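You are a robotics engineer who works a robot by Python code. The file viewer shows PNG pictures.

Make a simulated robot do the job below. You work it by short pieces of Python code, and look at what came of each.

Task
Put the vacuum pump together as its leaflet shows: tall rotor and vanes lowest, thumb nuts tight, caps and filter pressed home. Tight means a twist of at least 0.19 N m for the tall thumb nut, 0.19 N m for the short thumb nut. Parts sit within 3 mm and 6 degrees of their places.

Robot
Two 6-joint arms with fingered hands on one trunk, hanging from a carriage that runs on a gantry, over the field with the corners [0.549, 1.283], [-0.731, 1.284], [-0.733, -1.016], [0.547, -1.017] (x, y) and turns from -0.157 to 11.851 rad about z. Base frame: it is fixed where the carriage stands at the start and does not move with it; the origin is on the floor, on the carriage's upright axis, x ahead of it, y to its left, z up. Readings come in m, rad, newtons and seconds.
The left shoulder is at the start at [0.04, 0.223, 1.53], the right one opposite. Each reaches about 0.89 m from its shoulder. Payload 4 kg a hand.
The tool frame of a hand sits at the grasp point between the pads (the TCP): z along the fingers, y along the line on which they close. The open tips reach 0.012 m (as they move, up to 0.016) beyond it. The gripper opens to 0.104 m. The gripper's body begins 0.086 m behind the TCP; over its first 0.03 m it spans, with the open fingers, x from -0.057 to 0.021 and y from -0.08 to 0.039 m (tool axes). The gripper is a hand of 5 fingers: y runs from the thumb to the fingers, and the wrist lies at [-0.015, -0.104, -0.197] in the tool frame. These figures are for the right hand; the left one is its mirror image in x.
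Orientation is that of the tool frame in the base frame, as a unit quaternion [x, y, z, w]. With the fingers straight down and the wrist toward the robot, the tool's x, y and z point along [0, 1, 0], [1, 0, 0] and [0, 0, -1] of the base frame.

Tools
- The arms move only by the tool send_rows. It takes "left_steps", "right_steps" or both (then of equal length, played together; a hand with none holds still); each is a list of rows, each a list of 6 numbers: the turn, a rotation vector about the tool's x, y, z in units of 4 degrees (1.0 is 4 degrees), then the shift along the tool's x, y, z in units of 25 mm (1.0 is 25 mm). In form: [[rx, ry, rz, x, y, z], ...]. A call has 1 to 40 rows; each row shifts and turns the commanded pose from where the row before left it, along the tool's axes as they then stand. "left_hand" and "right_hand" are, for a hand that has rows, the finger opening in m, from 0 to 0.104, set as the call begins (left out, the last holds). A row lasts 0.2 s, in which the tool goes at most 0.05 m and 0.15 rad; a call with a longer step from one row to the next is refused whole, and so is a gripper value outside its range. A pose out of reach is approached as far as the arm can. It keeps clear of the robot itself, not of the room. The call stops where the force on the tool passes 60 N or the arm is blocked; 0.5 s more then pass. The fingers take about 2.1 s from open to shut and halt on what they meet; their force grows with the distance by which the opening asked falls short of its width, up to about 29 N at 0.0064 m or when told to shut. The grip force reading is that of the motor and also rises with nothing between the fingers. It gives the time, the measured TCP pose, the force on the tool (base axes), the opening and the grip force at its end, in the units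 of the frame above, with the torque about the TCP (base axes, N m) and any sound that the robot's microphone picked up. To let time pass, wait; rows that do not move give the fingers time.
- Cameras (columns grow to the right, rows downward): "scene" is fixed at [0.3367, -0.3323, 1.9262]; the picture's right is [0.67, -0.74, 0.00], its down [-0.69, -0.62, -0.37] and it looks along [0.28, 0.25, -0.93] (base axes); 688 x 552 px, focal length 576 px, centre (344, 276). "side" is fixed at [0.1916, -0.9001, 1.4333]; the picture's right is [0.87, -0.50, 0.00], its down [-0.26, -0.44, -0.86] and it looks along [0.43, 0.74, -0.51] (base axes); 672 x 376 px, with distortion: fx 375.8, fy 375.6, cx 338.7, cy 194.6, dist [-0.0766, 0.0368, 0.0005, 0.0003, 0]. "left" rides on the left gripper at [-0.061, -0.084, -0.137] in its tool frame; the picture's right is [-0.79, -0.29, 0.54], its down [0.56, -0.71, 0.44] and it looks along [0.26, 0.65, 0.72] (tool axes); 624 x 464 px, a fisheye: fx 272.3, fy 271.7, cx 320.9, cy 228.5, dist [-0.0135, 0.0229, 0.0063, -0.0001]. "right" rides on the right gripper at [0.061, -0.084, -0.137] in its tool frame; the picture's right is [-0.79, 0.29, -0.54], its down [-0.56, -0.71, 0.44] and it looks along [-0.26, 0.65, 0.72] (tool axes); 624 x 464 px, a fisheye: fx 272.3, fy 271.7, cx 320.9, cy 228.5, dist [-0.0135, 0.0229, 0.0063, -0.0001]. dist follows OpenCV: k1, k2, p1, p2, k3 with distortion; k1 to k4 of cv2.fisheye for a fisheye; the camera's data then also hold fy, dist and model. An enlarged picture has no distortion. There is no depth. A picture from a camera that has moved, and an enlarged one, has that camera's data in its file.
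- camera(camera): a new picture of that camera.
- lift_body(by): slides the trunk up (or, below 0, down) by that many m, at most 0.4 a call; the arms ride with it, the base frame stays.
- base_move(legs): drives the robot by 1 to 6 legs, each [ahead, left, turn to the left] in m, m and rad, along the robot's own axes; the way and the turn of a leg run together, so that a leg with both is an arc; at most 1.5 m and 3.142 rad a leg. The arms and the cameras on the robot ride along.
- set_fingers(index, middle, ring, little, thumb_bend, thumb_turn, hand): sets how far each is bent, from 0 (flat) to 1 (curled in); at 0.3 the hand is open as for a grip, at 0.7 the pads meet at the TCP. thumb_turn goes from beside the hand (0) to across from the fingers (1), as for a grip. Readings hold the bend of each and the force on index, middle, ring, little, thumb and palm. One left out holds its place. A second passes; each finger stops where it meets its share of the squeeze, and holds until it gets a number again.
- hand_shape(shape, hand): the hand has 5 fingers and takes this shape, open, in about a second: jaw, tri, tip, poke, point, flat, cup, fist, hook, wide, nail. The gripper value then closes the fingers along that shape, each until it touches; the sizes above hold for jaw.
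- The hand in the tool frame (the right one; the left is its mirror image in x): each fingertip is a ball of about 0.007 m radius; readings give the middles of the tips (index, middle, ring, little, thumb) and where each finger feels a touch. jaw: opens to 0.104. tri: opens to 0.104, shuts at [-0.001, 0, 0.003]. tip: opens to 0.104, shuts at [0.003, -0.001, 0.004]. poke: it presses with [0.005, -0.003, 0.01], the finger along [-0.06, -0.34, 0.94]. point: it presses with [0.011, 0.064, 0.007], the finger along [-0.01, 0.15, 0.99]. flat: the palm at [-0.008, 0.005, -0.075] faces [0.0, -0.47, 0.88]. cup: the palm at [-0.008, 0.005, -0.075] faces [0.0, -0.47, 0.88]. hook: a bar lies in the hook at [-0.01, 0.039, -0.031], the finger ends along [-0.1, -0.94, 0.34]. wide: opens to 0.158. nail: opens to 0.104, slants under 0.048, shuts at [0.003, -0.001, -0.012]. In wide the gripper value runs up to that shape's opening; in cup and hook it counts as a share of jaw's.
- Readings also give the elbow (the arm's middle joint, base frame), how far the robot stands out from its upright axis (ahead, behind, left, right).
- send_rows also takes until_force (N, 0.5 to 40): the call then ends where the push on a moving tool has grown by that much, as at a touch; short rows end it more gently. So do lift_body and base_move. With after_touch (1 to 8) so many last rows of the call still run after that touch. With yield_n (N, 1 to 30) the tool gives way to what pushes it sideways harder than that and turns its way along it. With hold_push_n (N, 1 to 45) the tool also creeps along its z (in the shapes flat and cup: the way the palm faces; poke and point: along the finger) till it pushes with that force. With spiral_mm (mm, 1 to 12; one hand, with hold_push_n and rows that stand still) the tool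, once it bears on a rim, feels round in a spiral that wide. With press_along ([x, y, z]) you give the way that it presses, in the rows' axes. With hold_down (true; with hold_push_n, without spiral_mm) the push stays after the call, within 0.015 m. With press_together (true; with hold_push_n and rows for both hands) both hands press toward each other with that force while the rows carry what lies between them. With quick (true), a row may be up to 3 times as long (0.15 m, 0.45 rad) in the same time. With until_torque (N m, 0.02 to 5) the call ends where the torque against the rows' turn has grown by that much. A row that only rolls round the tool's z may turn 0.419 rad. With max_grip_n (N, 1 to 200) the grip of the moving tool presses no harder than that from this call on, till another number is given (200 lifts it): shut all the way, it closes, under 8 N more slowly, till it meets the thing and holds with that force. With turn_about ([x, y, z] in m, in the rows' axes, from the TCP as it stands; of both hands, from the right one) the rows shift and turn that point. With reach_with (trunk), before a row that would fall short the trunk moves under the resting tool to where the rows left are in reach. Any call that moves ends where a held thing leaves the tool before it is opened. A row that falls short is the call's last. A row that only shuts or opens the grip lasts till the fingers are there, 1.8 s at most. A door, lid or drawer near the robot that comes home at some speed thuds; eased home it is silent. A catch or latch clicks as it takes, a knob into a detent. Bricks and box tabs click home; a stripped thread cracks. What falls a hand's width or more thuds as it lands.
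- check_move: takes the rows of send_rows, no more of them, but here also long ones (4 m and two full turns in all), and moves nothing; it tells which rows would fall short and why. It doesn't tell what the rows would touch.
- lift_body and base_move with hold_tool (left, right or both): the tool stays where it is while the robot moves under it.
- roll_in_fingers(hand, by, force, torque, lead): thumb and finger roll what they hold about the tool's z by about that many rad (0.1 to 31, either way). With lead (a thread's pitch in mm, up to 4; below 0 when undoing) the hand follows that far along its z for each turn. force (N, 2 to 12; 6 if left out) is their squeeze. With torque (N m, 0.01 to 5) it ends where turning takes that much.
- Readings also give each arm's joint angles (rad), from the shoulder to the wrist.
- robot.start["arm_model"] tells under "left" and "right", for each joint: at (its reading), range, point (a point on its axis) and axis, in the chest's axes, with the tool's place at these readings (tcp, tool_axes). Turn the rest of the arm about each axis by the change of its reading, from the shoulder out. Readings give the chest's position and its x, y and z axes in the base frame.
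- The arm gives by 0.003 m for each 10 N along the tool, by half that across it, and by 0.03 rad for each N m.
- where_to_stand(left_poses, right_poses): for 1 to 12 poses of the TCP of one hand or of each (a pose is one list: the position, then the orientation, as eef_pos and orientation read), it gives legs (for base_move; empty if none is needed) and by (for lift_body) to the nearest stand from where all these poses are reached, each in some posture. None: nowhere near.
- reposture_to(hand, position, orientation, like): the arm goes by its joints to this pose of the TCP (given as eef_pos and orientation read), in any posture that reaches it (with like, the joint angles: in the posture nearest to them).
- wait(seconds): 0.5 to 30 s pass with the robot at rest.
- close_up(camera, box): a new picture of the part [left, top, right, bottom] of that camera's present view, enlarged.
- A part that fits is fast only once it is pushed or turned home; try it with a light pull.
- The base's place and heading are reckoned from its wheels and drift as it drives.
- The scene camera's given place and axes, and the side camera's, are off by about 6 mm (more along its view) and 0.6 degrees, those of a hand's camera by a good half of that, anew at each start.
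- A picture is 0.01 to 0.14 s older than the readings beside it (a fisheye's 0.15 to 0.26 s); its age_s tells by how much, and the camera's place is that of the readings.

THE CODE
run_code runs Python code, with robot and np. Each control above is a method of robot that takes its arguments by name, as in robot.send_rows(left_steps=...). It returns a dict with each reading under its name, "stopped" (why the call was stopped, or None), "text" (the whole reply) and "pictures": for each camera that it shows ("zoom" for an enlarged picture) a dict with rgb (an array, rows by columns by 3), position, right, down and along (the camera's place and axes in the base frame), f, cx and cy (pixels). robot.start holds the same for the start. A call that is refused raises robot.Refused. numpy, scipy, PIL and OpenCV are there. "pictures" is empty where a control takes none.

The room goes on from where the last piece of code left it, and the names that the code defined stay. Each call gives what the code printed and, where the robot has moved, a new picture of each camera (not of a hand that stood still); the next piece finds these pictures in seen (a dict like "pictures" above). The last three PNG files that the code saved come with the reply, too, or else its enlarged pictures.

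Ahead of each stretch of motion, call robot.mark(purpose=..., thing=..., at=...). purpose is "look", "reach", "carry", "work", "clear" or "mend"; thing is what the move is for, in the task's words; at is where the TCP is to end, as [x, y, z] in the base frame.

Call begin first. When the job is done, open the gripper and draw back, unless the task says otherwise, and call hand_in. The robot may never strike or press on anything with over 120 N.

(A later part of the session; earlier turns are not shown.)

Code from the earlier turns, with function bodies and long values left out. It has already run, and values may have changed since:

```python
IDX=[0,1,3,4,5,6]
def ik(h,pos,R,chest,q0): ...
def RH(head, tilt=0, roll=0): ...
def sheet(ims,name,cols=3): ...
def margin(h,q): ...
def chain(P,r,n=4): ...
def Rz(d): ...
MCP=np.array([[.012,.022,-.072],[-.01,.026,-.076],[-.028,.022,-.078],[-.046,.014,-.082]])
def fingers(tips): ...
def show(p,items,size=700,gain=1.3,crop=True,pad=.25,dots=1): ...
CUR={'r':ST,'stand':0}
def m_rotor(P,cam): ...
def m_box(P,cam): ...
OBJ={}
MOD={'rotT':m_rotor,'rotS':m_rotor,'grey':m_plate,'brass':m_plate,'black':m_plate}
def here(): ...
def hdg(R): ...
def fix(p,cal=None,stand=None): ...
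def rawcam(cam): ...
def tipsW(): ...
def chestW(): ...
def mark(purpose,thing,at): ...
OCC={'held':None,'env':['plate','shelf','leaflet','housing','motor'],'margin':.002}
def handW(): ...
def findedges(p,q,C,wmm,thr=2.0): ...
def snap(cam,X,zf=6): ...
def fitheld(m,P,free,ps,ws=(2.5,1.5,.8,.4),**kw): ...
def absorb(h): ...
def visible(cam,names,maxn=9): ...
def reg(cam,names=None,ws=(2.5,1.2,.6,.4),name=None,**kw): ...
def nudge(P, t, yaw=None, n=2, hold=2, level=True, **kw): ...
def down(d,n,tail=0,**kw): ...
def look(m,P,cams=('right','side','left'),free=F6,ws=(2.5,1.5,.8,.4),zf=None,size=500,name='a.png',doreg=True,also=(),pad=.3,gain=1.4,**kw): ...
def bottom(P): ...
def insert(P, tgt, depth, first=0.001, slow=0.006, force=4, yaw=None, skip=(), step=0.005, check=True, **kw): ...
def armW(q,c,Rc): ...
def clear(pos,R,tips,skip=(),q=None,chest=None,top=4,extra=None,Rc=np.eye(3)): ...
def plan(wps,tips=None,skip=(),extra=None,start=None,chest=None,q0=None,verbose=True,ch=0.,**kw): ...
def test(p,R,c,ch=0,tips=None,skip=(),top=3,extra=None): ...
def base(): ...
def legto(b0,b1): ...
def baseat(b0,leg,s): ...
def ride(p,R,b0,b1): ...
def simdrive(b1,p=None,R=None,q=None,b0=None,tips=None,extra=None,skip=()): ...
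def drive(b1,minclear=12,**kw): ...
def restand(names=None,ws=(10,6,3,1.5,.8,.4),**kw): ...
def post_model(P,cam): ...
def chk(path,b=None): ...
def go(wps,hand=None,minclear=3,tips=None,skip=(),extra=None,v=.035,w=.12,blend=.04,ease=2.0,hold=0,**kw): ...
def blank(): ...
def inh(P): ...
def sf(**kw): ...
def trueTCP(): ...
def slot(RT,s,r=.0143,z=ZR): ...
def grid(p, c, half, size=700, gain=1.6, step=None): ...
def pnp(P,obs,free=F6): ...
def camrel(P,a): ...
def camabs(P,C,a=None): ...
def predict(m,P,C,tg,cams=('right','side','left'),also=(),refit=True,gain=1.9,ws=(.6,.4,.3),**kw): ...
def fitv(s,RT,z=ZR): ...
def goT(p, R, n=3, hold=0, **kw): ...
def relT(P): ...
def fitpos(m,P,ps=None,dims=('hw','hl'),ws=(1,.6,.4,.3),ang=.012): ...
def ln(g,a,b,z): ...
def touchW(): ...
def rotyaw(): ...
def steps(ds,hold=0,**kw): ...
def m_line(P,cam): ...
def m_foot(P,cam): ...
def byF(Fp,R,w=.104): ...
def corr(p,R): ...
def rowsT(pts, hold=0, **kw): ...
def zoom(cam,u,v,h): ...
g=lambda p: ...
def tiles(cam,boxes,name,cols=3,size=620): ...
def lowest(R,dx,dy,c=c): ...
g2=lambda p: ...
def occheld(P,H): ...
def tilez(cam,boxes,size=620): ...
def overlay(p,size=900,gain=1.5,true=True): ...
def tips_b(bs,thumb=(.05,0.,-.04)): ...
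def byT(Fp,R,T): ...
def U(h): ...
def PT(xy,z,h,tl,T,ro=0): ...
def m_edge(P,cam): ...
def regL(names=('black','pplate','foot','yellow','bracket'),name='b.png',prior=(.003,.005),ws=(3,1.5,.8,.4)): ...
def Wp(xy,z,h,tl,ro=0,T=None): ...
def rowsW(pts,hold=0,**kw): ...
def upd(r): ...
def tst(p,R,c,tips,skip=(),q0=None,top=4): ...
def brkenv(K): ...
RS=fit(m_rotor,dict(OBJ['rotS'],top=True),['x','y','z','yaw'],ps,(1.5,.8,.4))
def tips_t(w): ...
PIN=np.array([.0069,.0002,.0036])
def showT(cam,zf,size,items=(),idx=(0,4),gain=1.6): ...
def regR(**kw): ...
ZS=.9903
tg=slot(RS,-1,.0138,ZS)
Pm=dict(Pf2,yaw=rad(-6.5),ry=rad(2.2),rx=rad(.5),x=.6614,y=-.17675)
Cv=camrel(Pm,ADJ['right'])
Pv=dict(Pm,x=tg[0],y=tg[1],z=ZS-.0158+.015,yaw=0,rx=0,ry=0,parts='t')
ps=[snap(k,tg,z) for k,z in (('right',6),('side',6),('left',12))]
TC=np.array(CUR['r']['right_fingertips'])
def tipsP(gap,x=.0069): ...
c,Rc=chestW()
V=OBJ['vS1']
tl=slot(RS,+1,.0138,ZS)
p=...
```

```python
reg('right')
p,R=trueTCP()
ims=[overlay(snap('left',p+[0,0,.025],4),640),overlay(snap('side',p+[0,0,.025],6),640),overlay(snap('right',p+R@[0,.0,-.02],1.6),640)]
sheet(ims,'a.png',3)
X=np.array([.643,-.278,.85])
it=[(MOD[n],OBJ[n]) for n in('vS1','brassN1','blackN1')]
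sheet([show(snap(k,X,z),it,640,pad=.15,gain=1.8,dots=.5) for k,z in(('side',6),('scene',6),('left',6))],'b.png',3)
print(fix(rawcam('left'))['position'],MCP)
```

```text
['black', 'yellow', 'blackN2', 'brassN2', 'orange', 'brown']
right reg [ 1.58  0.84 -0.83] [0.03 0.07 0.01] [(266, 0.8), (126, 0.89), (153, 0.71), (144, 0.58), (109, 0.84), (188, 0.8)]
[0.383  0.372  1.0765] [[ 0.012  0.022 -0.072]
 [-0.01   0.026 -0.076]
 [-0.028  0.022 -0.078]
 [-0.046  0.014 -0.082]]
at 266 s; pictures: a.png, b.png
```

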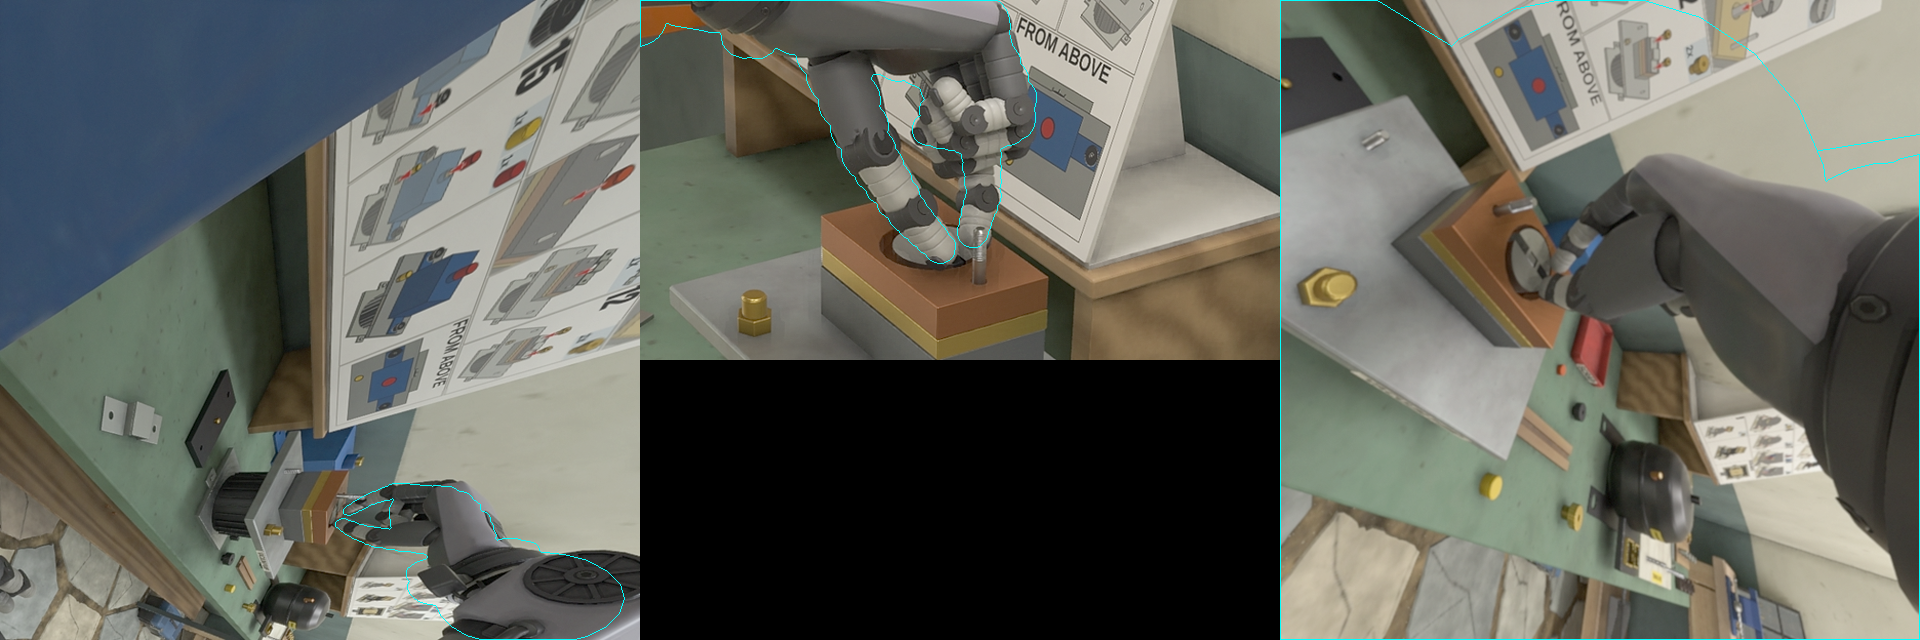

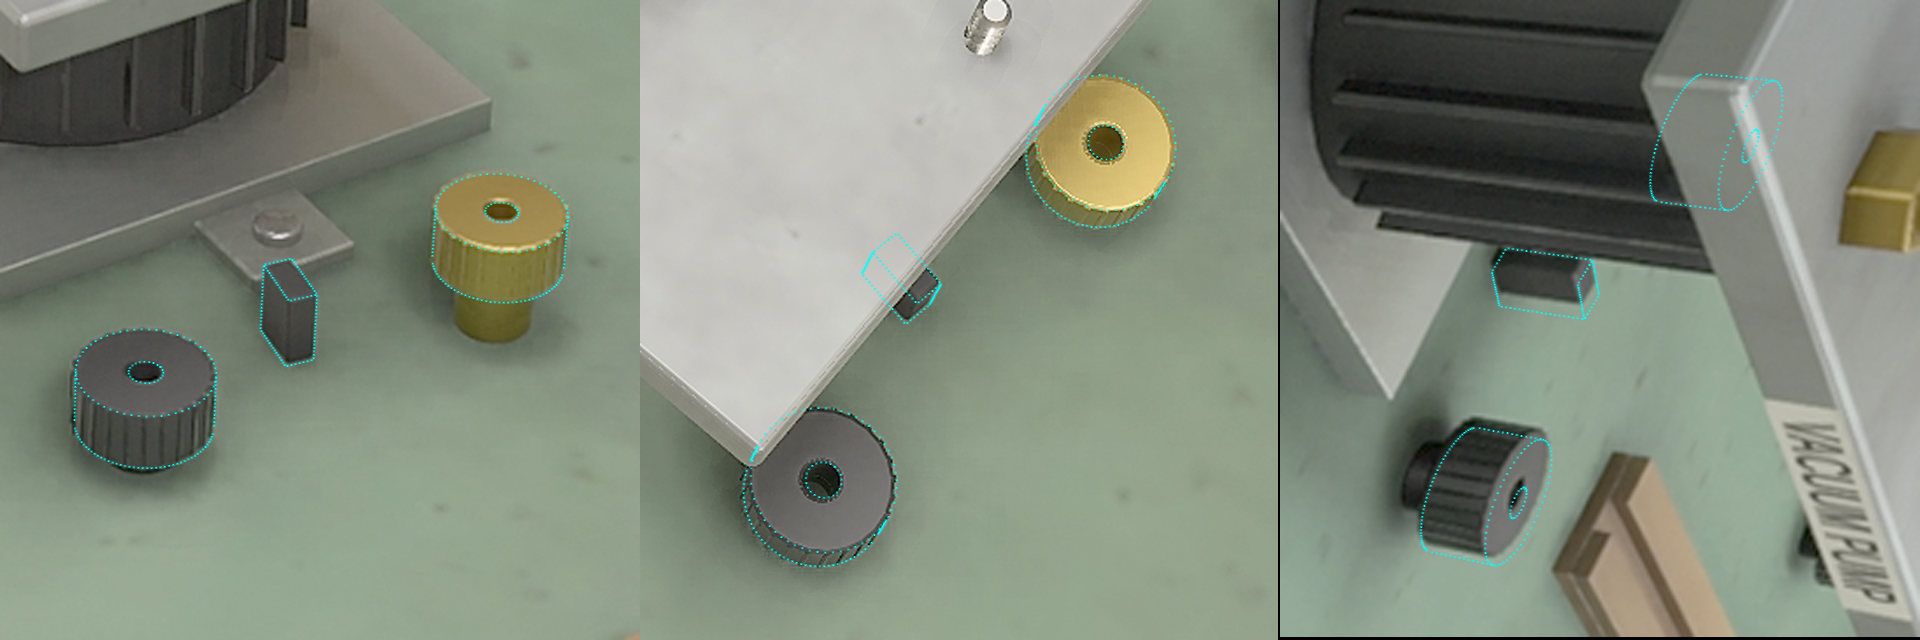

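```python
reg('left')
p,R=trueTCP()
ims=[overlay(snap('left',p+[0,0,.02],9),800,gain=1.9),overlay(snap('side',p+[0,0,.02],6),1000,gain=1.9)]
sheet(ims,'a.png',2)
res=[]
def tipsA(gi,gt,x=.0069):
    T=TC.copy();T[0]=[x,.007+.0029+gi,.0036];T[4]=[x,-.007-.0029-gt,.0036];return T
for hd in(-25,-20,-15,-10,0,10,15):
  for ti in(0,4,8,12):
    for ro in(20,24):
      R=RH(hd,ti,ro);p=np.array([V['x'],V['y'],.851])-R@PIN
      cl=clear(p,R,tipsA(.002,.002),('vS1','table'),top=3);res.append((cl[0][0],hd,ti,ro,cl))
for r_ in sorted(res,reverse=True)[:16]: print(r_)
```

```text
['black', 'housing', 'bracket', 'yellow', 'blackN1', 'blackN2', 'brassN2', 'orange', 'brown']
left reg [ 0.16 -1.01  0.61] [ 0.01 -0.04 -0.15] [(318, 0.92), (238, 0.8), (423, 0.6), (127, 0.84), (156, 0.79), (115, 0.53), (157, 0.78), (21, 0.19), (225, 0.61)]
(1.7, 15, 8, 24, [(1.7, 'blackN1', 't'), (1.8, 'brassN1', 'i'), (5.7, 'plate', 'i')])
(1.1, 10, 8, 20, [(1.1, 'blackN1', 't'), (1.4, 'brassN1', 'i'), (2.1, 'plate', 'i')])
(0.8, 15, 4, 24, [(0.8, 'brassN1', 'i'), (3.1, 'blackN1', 't'), (4.6, 'plate', 'i')])
(0.7, 15, 8, 20, [(0.7, 'plate', 'i'), (1.7, 'blackN1', 't'), (2.7, 'brassN1', 'i')])
(0.7, -20, 12, 24, [(0.7, 'blackN1', 't'), (1.3, 'plate', 't'), (1.6, 'brassN1', 'i')])
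(0.6, 10, 8, 24, [(0.6, 'brassN1', 'i'), (1.0, 'blackN1', 't'), (7.1, 'plate', 'i')])
(0.3, 15, 12, 20, [(0.3, 'blackN1', 't'), (2.1, 'plate', 'i'), (3.9, 'brassN1', 'i')])
(0.2, 15, 12, 24, [(0.2, 'blackN1', 't'), (3.1, 'brassN1', 'i'), (6.1, 'plate', 'i')])
(0.2, 10, 4, 20, [(0.2, 'brassN1', 'i'), (1.3, 'plate', 'i'), (2.7, 'blackN1', 't')])
(0.1, -10, 12, 20, [(0.1, 'blackN1', 't'), (1.0, 'brassN1', 'i'), (4.3, 'plate', 't')])
(-0.1, -20, 8, 24, [(-0.1, 'brassN1', 'i'), (2.0, 'plate', 't'), (2.3, 'blackN1', 't')])
(-0.2, -15, 12, 24, [(-0.2, 'blackN1', 't'), (1.0, 'brassN1', 'i'), (5.8, 'plate', 't')])
(-0.2, -15, 12, 20, [(-0.2, 'plate', 't'), (0.8, 'blackN1', 't'), (1.2, 'brassN1', 'i')])
(-0.3, 10, 12, 20, [(-0.3, 'blackN1', 't'), (2.8, 'brassN1', 'i'), (3.0, 'plate', 'i')])
(-0.4, 0, 8, 20, [(-0.4, 'brassN1', 'i'), (0.9, 'blackN1', 't'), (4.4, 'plate', 'i')])
(-0.5, 15, 4, 20, [(-0.5, 'plate', 'i'), (1.7, 'brassN1', 'i'), (3.2, 'blackN1', 't')])
at 266 s; pictures: a.png
```

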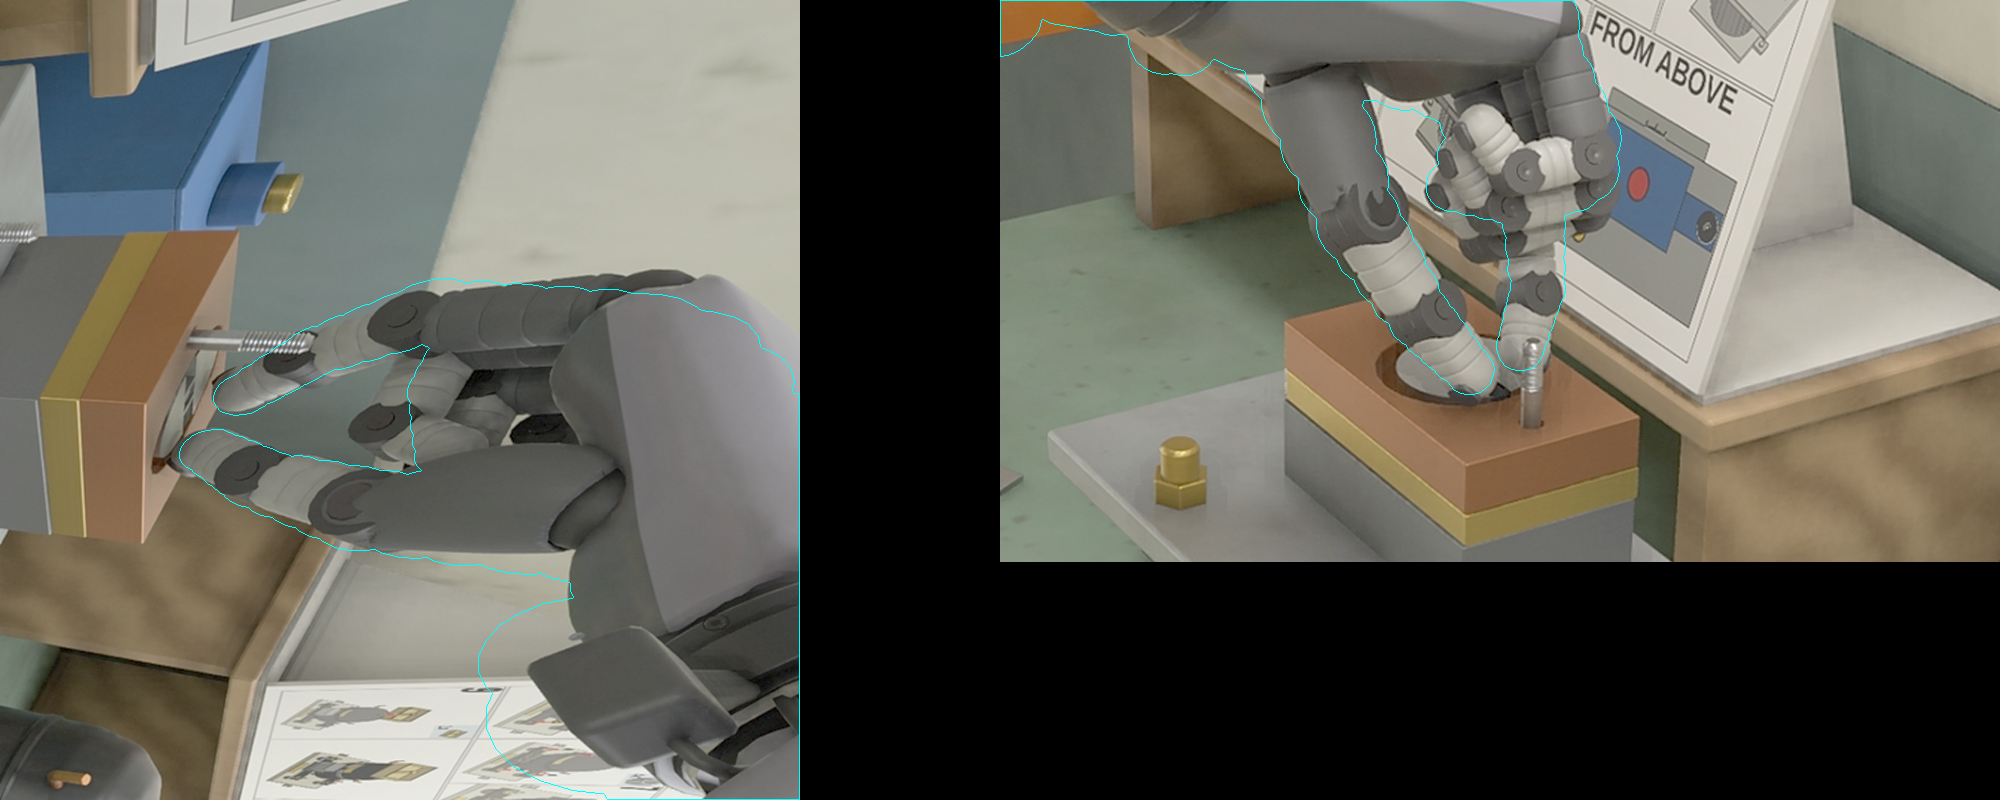

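```python
fingers0=fingers
CURL={1:([-.010,.031,-.033],[-.010,.003,-.024]),2:([-.029,.028,-.038],[-.027,.0,-.031]),3:([-.048,.021,-.047],[-.044,-.003,-.042])}
def fingers(tips):
    F,lab=fingers0(tips);F=list(F)
    for i,(a,b) in CURL.items():
        if tips[i][2]<-.04 and tips[i][1]<.005:
            c=chain([MCP[i],np.array(a),np.array(b),np.array(tips[i])],[.0105,.0098,.0085,.007],5);F+=c;lab=lab+['imrl'[i]]*len(c)
    return np.array(F),lab
p,R=trueTCP()
sheet([overlay(snap('left',p+[0,0,.02],9),800,gain=1.9),overlay(snap('side',p+[0,0,.02],6),1000,gain=1.9)],'a.png',2)
RV=RH(-10,6,24);pv=np.array([V['x'],V['y'],.8502])-RV@PIN
ua=Rz(-10)@[0,-1,0]
T1=tipsA(.0025,.0025)
print(clear(pv,RV,T1,('vS1',),top=5))
p0,R0n=here()
pre=pv+ua*.034+[0,0,.008]
wps=[(p0+[0,0,.04],R0n),(np.array([.65,-.31,1.04]),RH(-4,5,8)),(np.array([.638,-.325,.93]),RH(-9,6,22)),(pre,RV)]
path=plan(wps,tips=T1,skip=('stack',));print(chk(path))
plan([(pv,RV)],tips=T1,start=(pre,RV),q0=plan.q,skip=('vS1',));
for dx in (0,-.002,-.004): print(dx,clear(pre+[dx,0,0],RV,T1,top=3))
```

```text
[(-2.8, 'brassN1', 'i'), (1.0, 'blackN1', 't'), (3.9, 'table', 't'), (10.5, 'plate', 't'), (11.3, 'tabs', 'i')]
14 rows ikerr 0.0148 margins [0.28 0.29 0.2  1.64 0.66 1.08] |j6|>0.15 qend [-0.39  0.76  1.61  1.23 -0.41 -0.04] 
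   [(8.1, 'blackN1', 't', 0.98), (11.9, 'table', 't', 0.98), (15.5, 'studR', 't', 0.04), (17.8, 'brassN1', 'i', 0.98), (22.8, 'vS1', 't', 0.98), (26.6, 'rail', 'l', 0.98)]
right hand would fall short: row 7, 8 (row 7: the arm can't take that pose from this posture; short by 0.015 m and 0.087 rad; another posture of the arm reaches the last pose; with reach_with the robot looks for a place from which the rows are in reach)
3 rows ikerr 0.0000 margins [0.76 1.05 0.88 1.68 1.56 2.95] |j6|>0.42 qend [-0.37  0.65  1.64  1.04 -0.45  0.05] 
   [(-2.8, 'brassN1', 'i', 0.8), (-0.4, 'blackN1', 't', 0.6), (3.9, 'table', 't', 0.8), (10.5, 'plate', 't', 0.8), (11.3, 'tabs', 'i', 0.8), (25.6, 'sR', 'i', 0.8)]
0 [(8.1, 'blackN1', 't'), (11.9, 'table', 't'), (17.8, 'brassN1', 'i')]
-0.002 [(6.8, 'blackN1', 't'), (11.9, 'table', 't'), (19.1, 'brassN1', 'i')]
-0.004 [(5.7, 'blackN1', 't'), (11.9, 'table', 't'), (20.5, 'brassN1', 'i')]
at 266 s; pictures: scene, side, a.png
```

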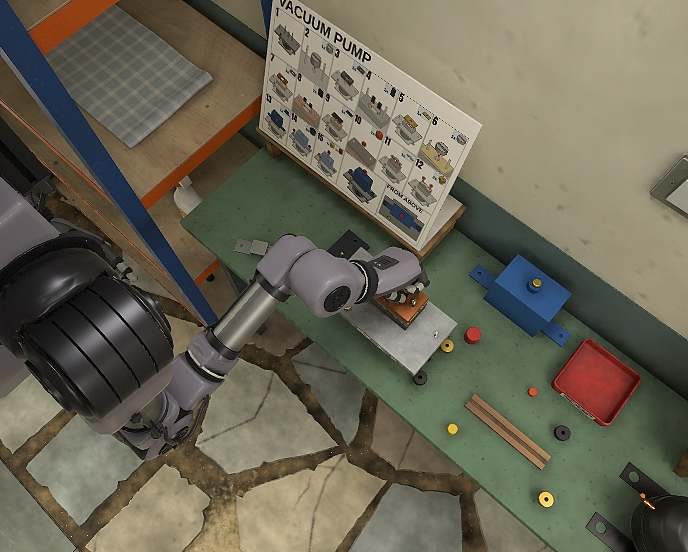

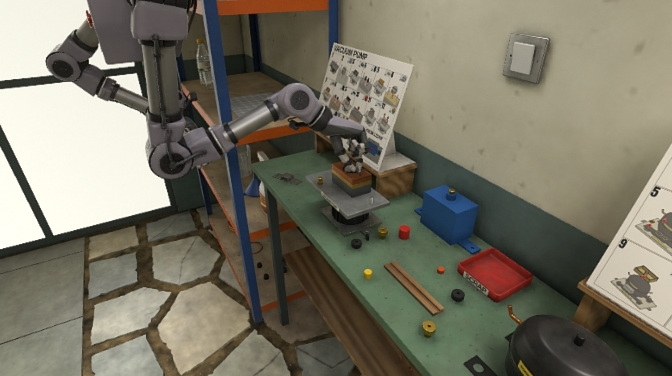

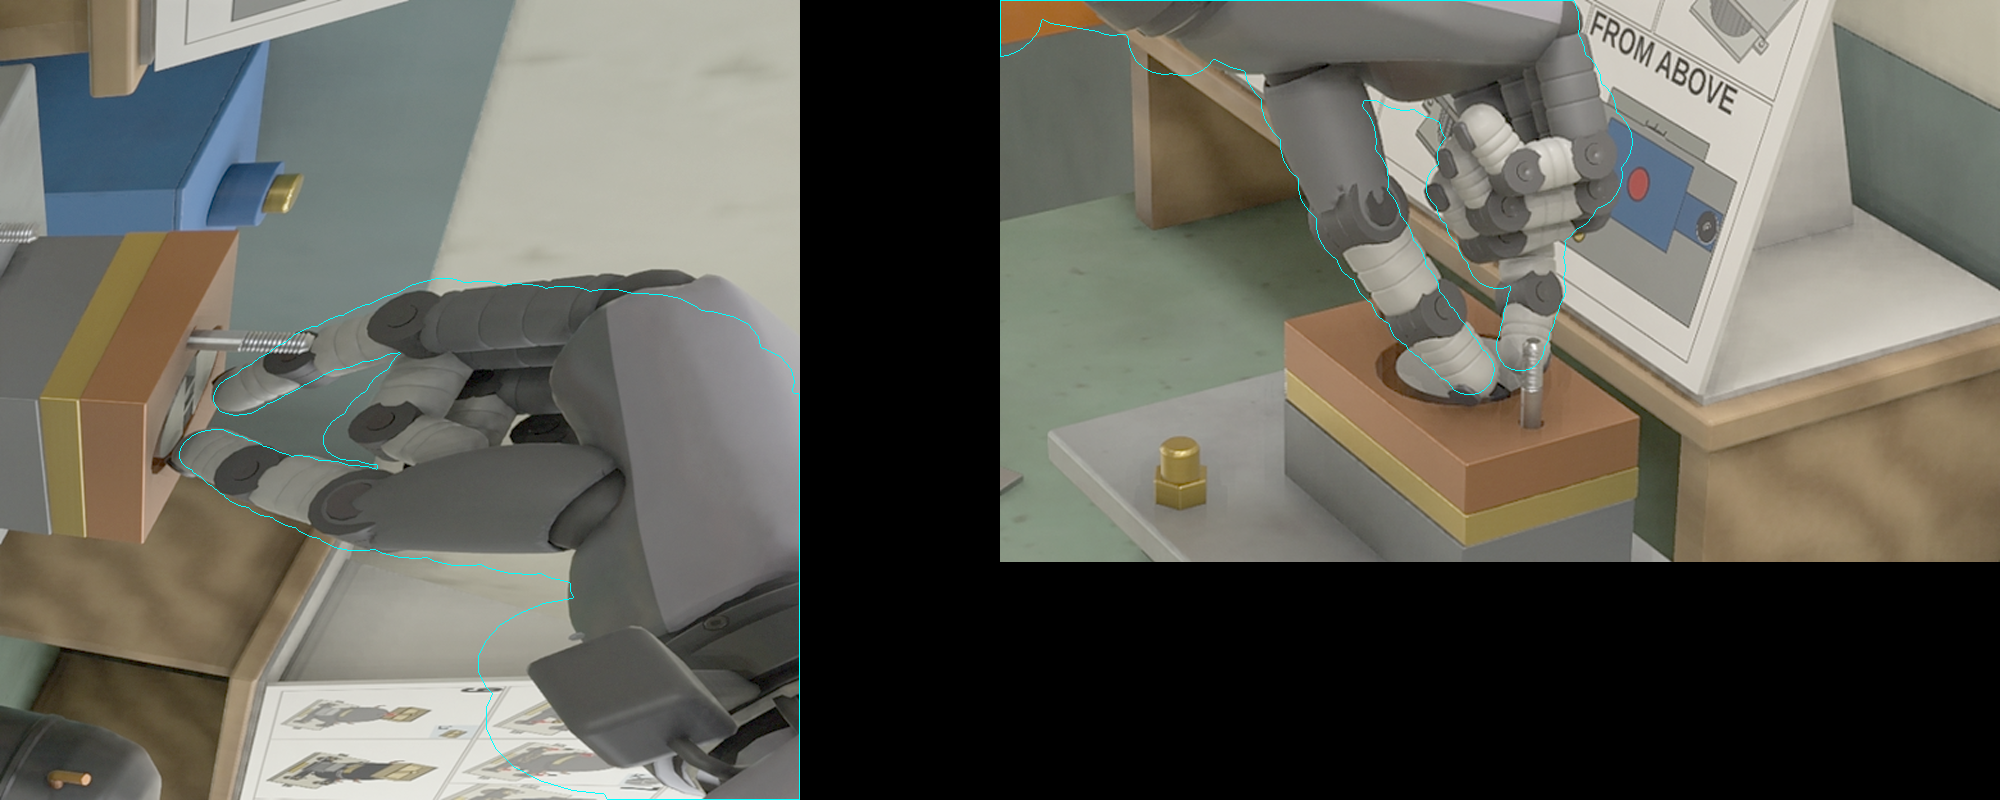

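```python
CURL={1:([-.010,.030,-.035],[-.010,.002,-.028]),2:([-.029,.026,-.039],[-.027,-.001,-.034]),3:([-.047,.017,-.048],[-.044,-.004,-.044])}
def jpath(path,q=None,chest=None):
    c,Rc=chestW() if chest is None else (np.array(chest),np.eye(3));q=np.array(CUR['r']['right_joint angles']) if q is None else q
    for p,R in path:
        q,e=ik('right',Rc.T@(p-c)+c,Rc.T@R,c,q);print(np.round(p,3),np.round(hdg(R)),np.round(q[IDX],2),round(e,4))
jpath(path)
```

```text
[ 0.659 -0.183  1.016] [  6.   4. -28.] [-0.22 -0.11  2.19 -0.4  -1.16 -0.33] 0.0
[ 0.659 -0.185  1.039] [  6.   4. -28.] [-0.19 -0.11  2.25 -0.39 -1.24 -0.36] 0.0
[ 0.658 -0.202  1.046] [  5.   5. -23.] [-0.2   0.08  2.3  -0.22 -1.34 -0.19] 0.0
[ 0.656 -0.225  1.045] [  3.   5. -16.] [-0.26  0.36  2.31  0.   -1.32  0.09] 0.0
[ 0.654 -0.249  1.044] [ 1.  5. -9.] [-0.37  0.69  2.3   0.2  -1.16  0.43] 0.0
[ 0.653 -0.272  1.042] [-1.  5. -3.] [-0.6   1.12  2.23  0.26 -0.83  0.91] 0.0
[ 0.651 -0.292  1.037] [-3.  5.  4.] [-0.73  1.34  2.12  0.19 -0.58  1.25] 0.0118
[ 0.648 -0.308  1.023] [-5.  5. 10.] [-0.81  1.39  1.98  0.08 -0.35  1.47] 0.0148
[ 0.645 -0.316  0.994] [-6.  6. 14.] [-0.82  1.32  1.89  0.06 -0.2   1.48] 0.0
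[ 0.641 -0.321  0.96 ] [-8.  6. 18.] [-0.64  1.09  1.88  0.69 -0.3   0.73] 0.0
[ 0.638 -0.322  0.926] [-9.  6. 22.] [-0.55  0.97  1.8   1.   -0.33  0.37] 0.0
[ 0.637 -0.318  0.892] [-10.   6.  23.] [-0.47  0.86  1.71  1.13 -0.38  0.15] 0.0
[ 0.636 -0.314  0.867] [-10.   6.  24.] [-0.41  0.78  1.63  1.2  -0.4   0.01] 0.0
[ 0.636 -0.312  0.859] [-10.   6.  24.] [-0.39  0.76  1.61  1.23 -0.41 -0.04] 0.0
at 266 s; pictures: none, as the robot has not moved
```

```python
RV=RH(-10,7,23);pv=np.array([V['x'],V['y'],.8506])-RV@PIN;pre=pv+ua*.034+[0,0,.008]
wps=[(p0+[0,0,.04],R0n),(np.array([.658,-.29,1.03]),RH(0,5,-14)),(np.array([.645,-.33,.95]),RH(-6,6,8)),(pre,RV)]
path=plan(wps,tips=T1,skip=('stack',));t=chk(path);print(t);jpath(path)
if t.startswith('every') and plan.worst>5:
    mark('reach','short vane',pre)
    go(wps,tips=T1,skip=('stack',),hold=2)
    print(CUR['r']['right_fingertips'],CUR['r']['right_bend'])
    reg('right',name='b.png')
    it=[(MOD[n],OBJ[n]) for n in('vS1',)]
    sheet([showT('right',3,600,it),showT('side',6,600,it),showT('left',10,600,it)],'a.png')
    pt,Rt=trueTCP();print(pt-pre,hdg(Rt))
```

```text
13 rows ikerr 0.0000 margins [0.59 0.29 0.24 1.68 0.7  2.26] |j6|>0.39 qend [-0.41  0.75  1.62  1.18 -0.39 -0.02] 
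   [(8.1, 'blackN1', 't', 0.98), (12.1, 'table', 't', 0.98), (13.5, 'studR', 't', 0.13), (18.0, 'brassN1', 'i', 0.98), (22.8, 'vS1', 't', 0.98), (29.4, 'rail', 'l', 0.98)]
every row is in reach
[ 0.659 -0.183  1.015] [  6.   4. -28.] [-0.23 -0.11  2.19 -0.4  -1.16 -0.33] 0.0
[ 0.659 -0.185  1.037] [  6.   4. -28.] [-0.2  -0.11  2.25 -0.39 -1.24 -0.36] 0.0
[ 0.659 -0.207  1.043] [  5.   4. -25.] [-0.2   0.06  2.28 -0.26 -1.31 -0.21] 0.0
[ 0.659 -0.239  1.038] [  3.   5. -21.] [-0.25  0.32  2.27 -0.08 -1.29  0.04] 0.0
[ 0.658 -0.269  1.031] [  1.   5. -17.] [-0.33  0.59  2.23  0.08 -1.18  0.29] 0.0
[ 0.656 -0.291  1.017] [ -1.   5. -12.] [-0.43  0.79  2.17  0.18 -1.01  0.52] 0.0
[ 0.653 -0.306  0.998] [-2.  6. -5.] [-0.52  0.93  2.09  0.25 -0.81  0.69] 0.0
[ 0.649 -0.317  0.975] [-4.  6.  1.] [-0.56  0.97  2.    0.33 -0.64  0.74] 0.0
[ 0.646 -0.323  0.952] [-6.  6.  7.] [-0.55  0.95  1.91  0.47 -0.52  0.67] 0.0
[ 0.642 -0.324  0.922] [-7.  6. 13.] [-0.51  0.88  1.82  0.66 -0.45  0.49] 0.0
[ 0.639 -0.318  0.891] [-9.  7. 18.] [-0.46  0.8   1.73  0.88 -0.41  0.26] 0.0
[ 0.637 -0.314  0.867] [-10.   7.  22.] [-0.42  0.76  1.65  1.1  -0.39  0.06] 0.0
[ 0.636 -0.312  0.859] [-10.   7.  23.] [-0.41  0.75  1.62  1.18 -0.39 -0.02] 0.0
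13 rows ikerr 0.0000 margins [0.59 0.29 0.24 1.68 0.7  2.26] |j6|>0.39 qend [-0.41  0.75  1.62  1.18 -0.39 -0.02] 
   [(8.1, 'blackN1', 't', 0.98), (12.1, 'table', 't', 0.98), (13.5, 'studR', 't', 0.13), (18.0, 'brassN1', 'i', 0.98), (22.8, 'vS1', 't', 0.98), (29.4, 'rail', 'l', 0.98)]
t 269.0 stop:None W [ 0.6366 -0.3153  0.8559] [-9.99  7.25 23.11] F [0.1, 0.4, -0.1] M [-0.02, -0.02, -0.02] w 0.0105 ff [0.0, 0.1, 0.0, 0.0, 0.1, 0.1]
  > right joints allow a turn about the tool's z of: [0.0, 0.0]
  miss mm [ 0.86 -2.88 -3.29] deg [ 0.07 -0.27  0.03]
[[0.0061, 0.0126, 0.0042], [-0.0096, -0.0037, -0.0476], [-0.0261, -0.0074, -0.055], [-0.0416, -0.0107, -0.0625], [0.0067, -0.0142, 0.0032]] [0.66, 0.93, 0.95, 0.96, 0.66, 0.97]
['housing', 'red', 'yellow', 'blackN1', 'brassN1', 'brown']
right reg [-0.59 -1.38 -1.78] [ 0.07 -0.33 -0.01] [(268, 0.76), (156, 0.9), (125, 0.92), (147, 0.71), (152, 0.8), (225, 0.64)]
[ 0.0015 -0.0003 -0.0042] [-10.0159   7.5617  23.2374]
at 269 s; pictures: scene, right, side, b.png, a.png
```

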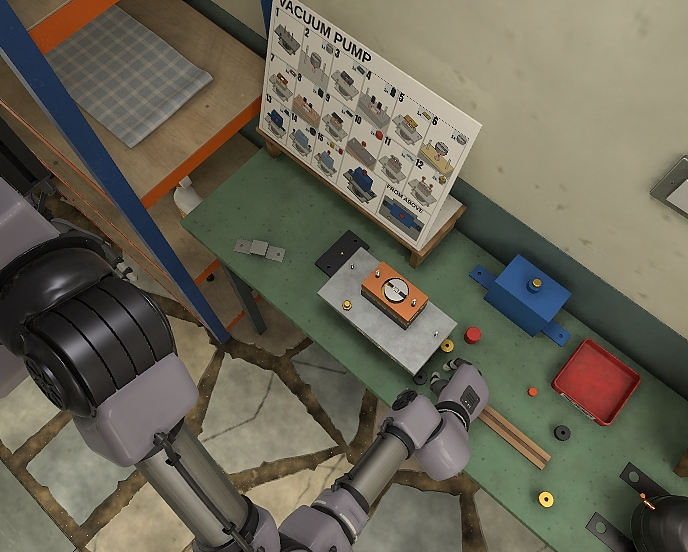

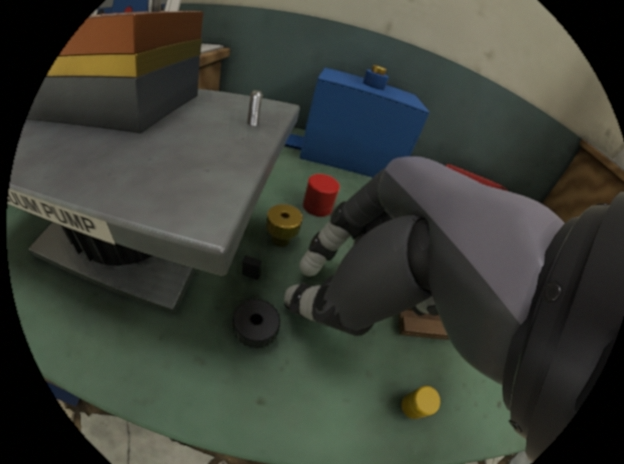

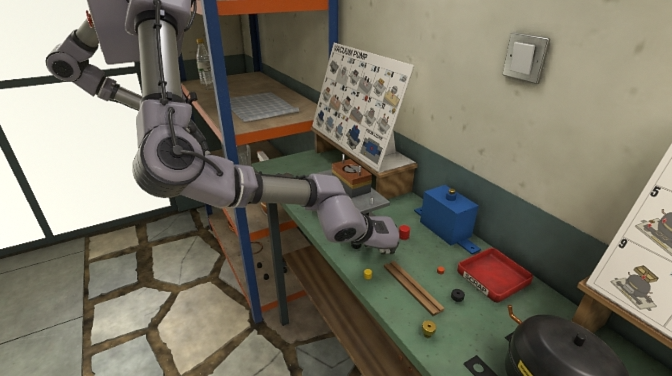

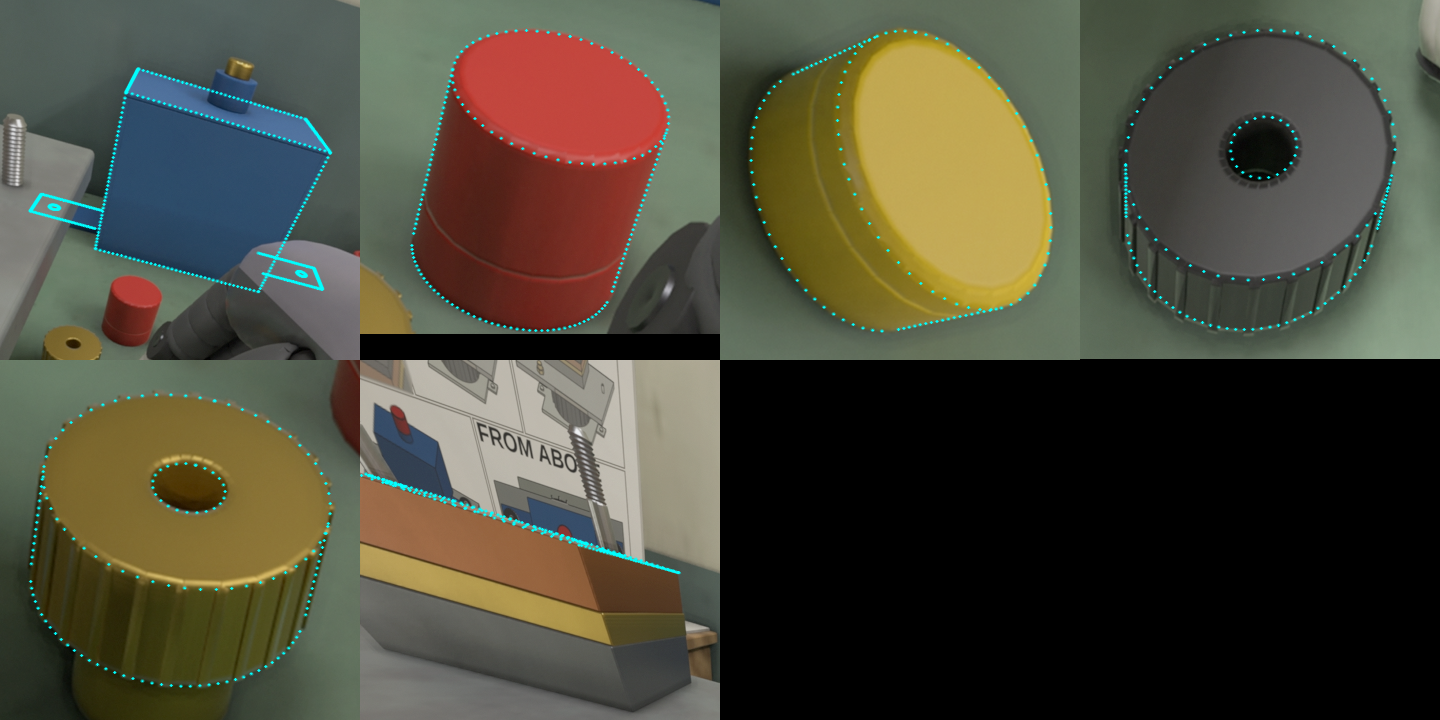

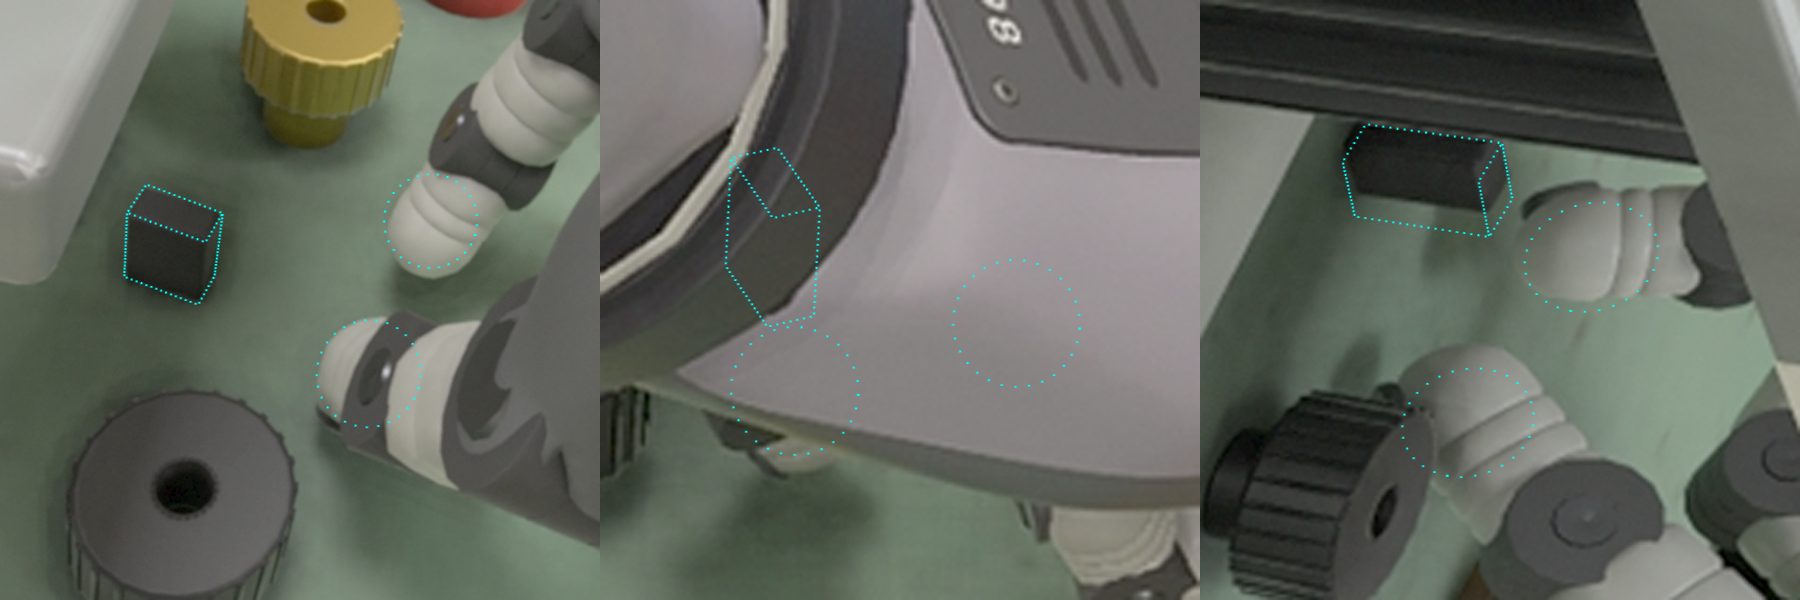

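```python
print(CUR['r']['right_joint angles'],chestW()[0],margin('right',np.array(CUR['r']['right_joint angles'])))
T1=np.array(CUR['r']['right_fingertips'])
mid=(T1[0]+T1[4])/2;print(mid)
pt,Rt=trueTCP()
pv=np.array([V['x'],V['y'],.8506])-RV@np.array([mid[0],-.0002,mid[2]])
pts=[(pv+ua*.022+[0,0,.003],RV),(pv+ua*.012+[0,0,.002],RV),(pv+ua*.005+[0,0,.001],RV),(pv,RV)]
path=[corr(p,R) for p,R in pts];print(chk(path));jpath(path)
for p,R in pts: print(clear(p,R,T1,top=4))
ov=overlay(snap('left',pt+[0,0,.015],9),800,gain=1.9);sheet([ov,overlay(snap('right',pt+[0,0.01,.0],2.5),900,gain=1.9)],'a.png')
```

```text
[-0.398, 0.749, 0.0, 1.606, 1.196, -0.389, -0.033] [0.255  0.1452 1.4219] [0.7539 1.1504 0.9073 1.6663 1.6181 2.969 ]
[ 0.0064 -0.0008  0.0037]
every row is in reach
[ 0.638 -0.303  0.855] [-10.   7.  23.] [-0.39  0.72  1.62  1.12 -0.41  0.01] 0.0
[ 0.639 -0.293  0.854] [-10.   7.  23.] [-0.39  0.69  1.64  1.06 -0.42  0.05] 0.0
[ 0.641 -0.286  0.853] [-10.   7.  23.] [-0.39  0.67  1.64  1.02 -0.43  0.06] 0.0
[ 0.641 -0.281  0.852] [-10.   7.  23.] [-0.38  0.65  1.65  1.   -0.44  0.07] 0.0
[(-0.6, 'blackN1', 't'), (7.2, 'brassN1', 'i'), (7.5, 'table', 't'), (11.9, 'vS1', 'i')]
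[(-1.8, 'blackN1', 't'), (0.9, 'brassN1', 'i'), (4.6, 'vS1', 'i'), (6.5, 'table', 't')]
[(-1.7, 'brassN1', 'i'), (-0.8, 'blackN1', 't'), (2.9, 'vS1', 'i'), (5.5, 'table', 't')]
[(-2.5, 'brassN1', 'i'), (0.4, 'blackN1', 't'), (2.9, 'vS1', 'i'), (4.5, 'table', 't')]
at 269 s; pictures: scene, side, a.png
```

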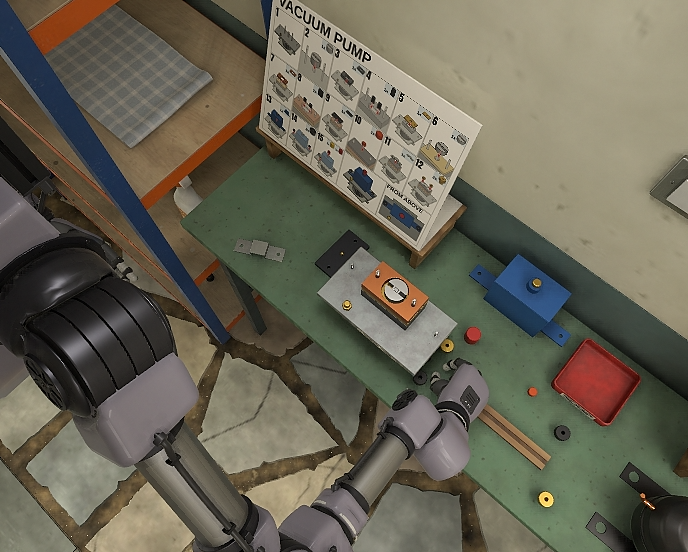

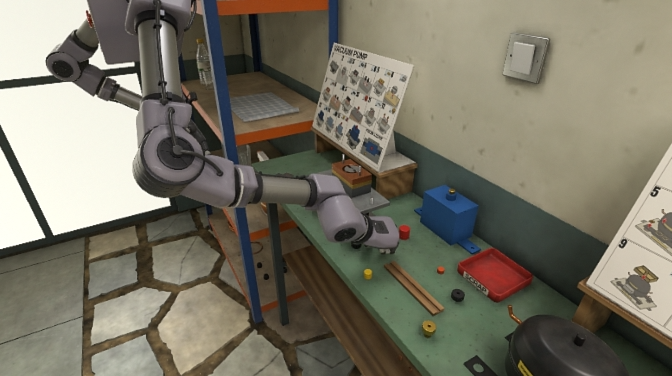

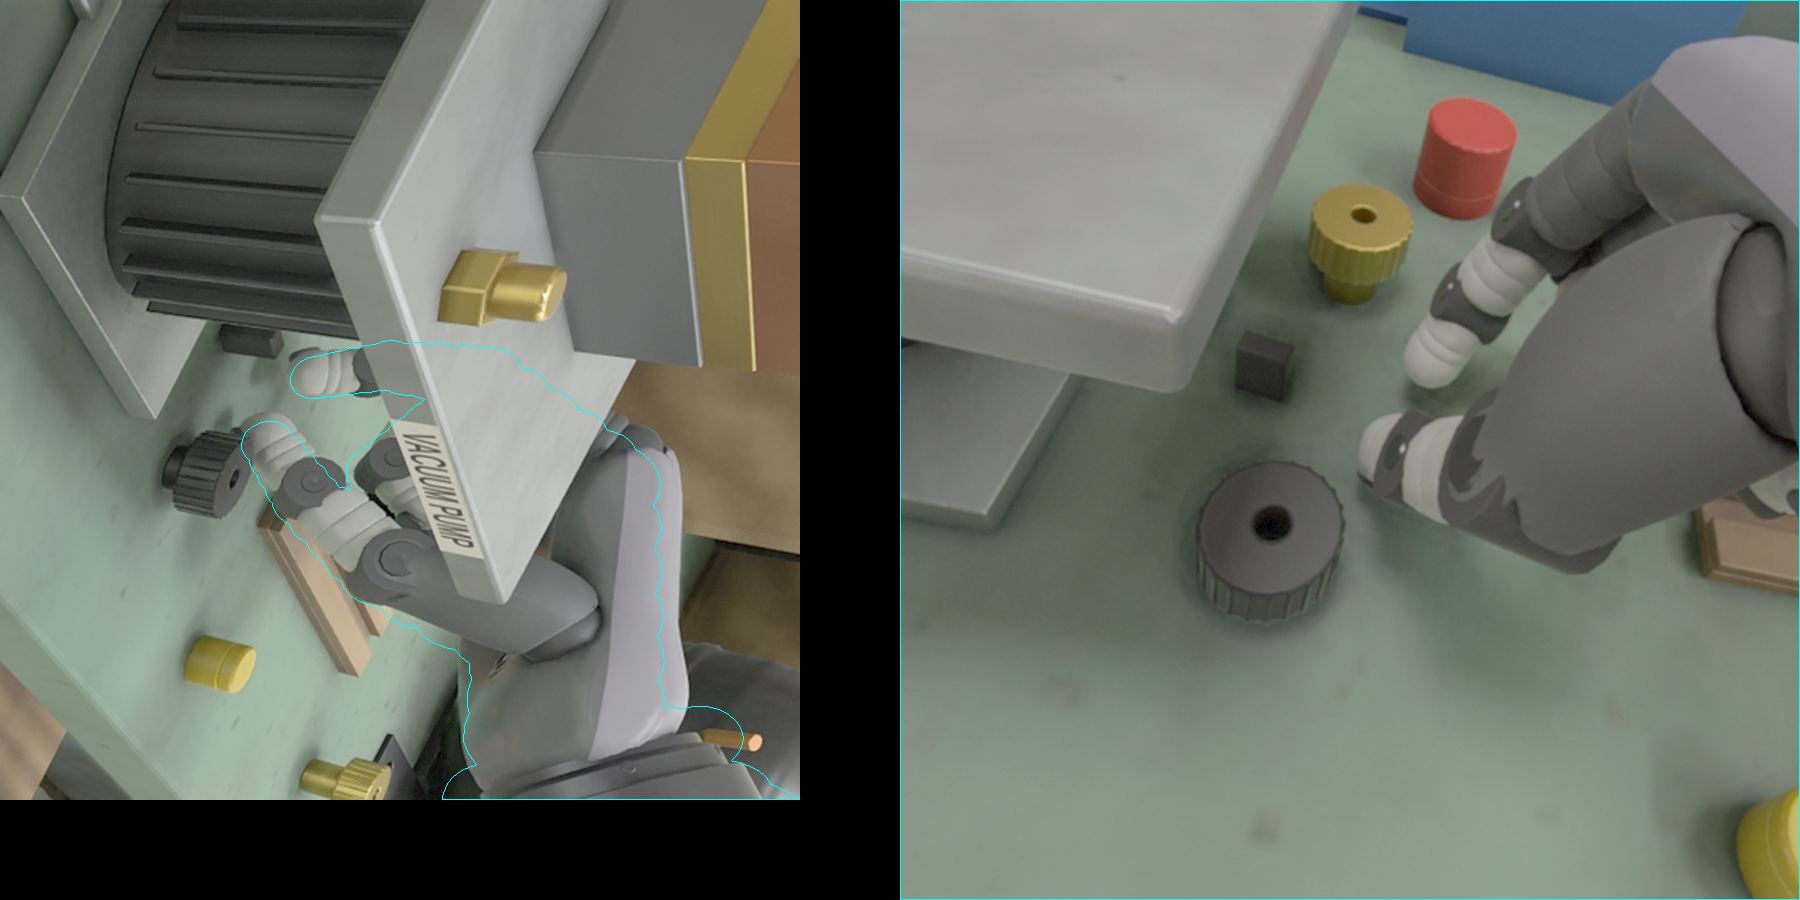

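```python
ex=Rz(-10)@[1,0,0]
pts=[(pv+ua*.024+ex*.002+[0,0,.005],RV),(pv+ua*.013+ex*.0012+[0,0,.0045],RV),(pv+ua*.005+[0,0,.0025],RV),(pv-ex*.0004+[0,0,.0003],RV)]
for p,R in pts: print(clear(p,R,T1,top=3))
mark('reach','short vane',pv)
rowsT(pts,hold=2,until_force=4)
reg('right')
it=[(MOD[n],OBJ[n]) for n in('vS1','brassN1','blackN1')]
sheet([showT('right',2.6,800,it),showT('left',10,800,it)],'a.png')
pt,Rt=trueTCP();print(np.round((pt-pv)*1000,1),hdg(Rt))
```

```text
[(2.7, 'blackN1', 't'), (8.0, 'brassN1', 'i'), (9.5, 'table', 't')]
[(0.6, 'blackN1', 't'), (1.7, 'brassN1', 'i'), (5.0, 'vS1', 't')]
[(-0.7, 'brassN1', 'i'), (0.5, 'blackN1', 't'), (2.9, 'vS1', 'i')]
[(-2.0, 'brassN1', 'i'), (0.4, 'blackN1', 't'), (2.5, 'vS1', 'i')]
t 271.0 stop:None W [ 0.6416 -0.2767  0.8542] [-10.21   6.38  23.03] F [-0.3, 0.2, -0.3] M [0.0, 0.01, -0.01] w 0.0113 ff [0.0, 0.0, 0.1, 0.1, 0.0, 0.0]
  > right joints allow a turn about the tool's z of: [3.142, 0.0]
['blackN1', 'brown']
right reg [-0.16  0.34 -0.28] [-0.2  -0.06  0.66] [(124, 0.87), (241, 0.71)]
[0.9 1.6 1.8] [-9.5276  6.4738 22.8427]
at 271 s; pictures: scene, right, side, a.png
```

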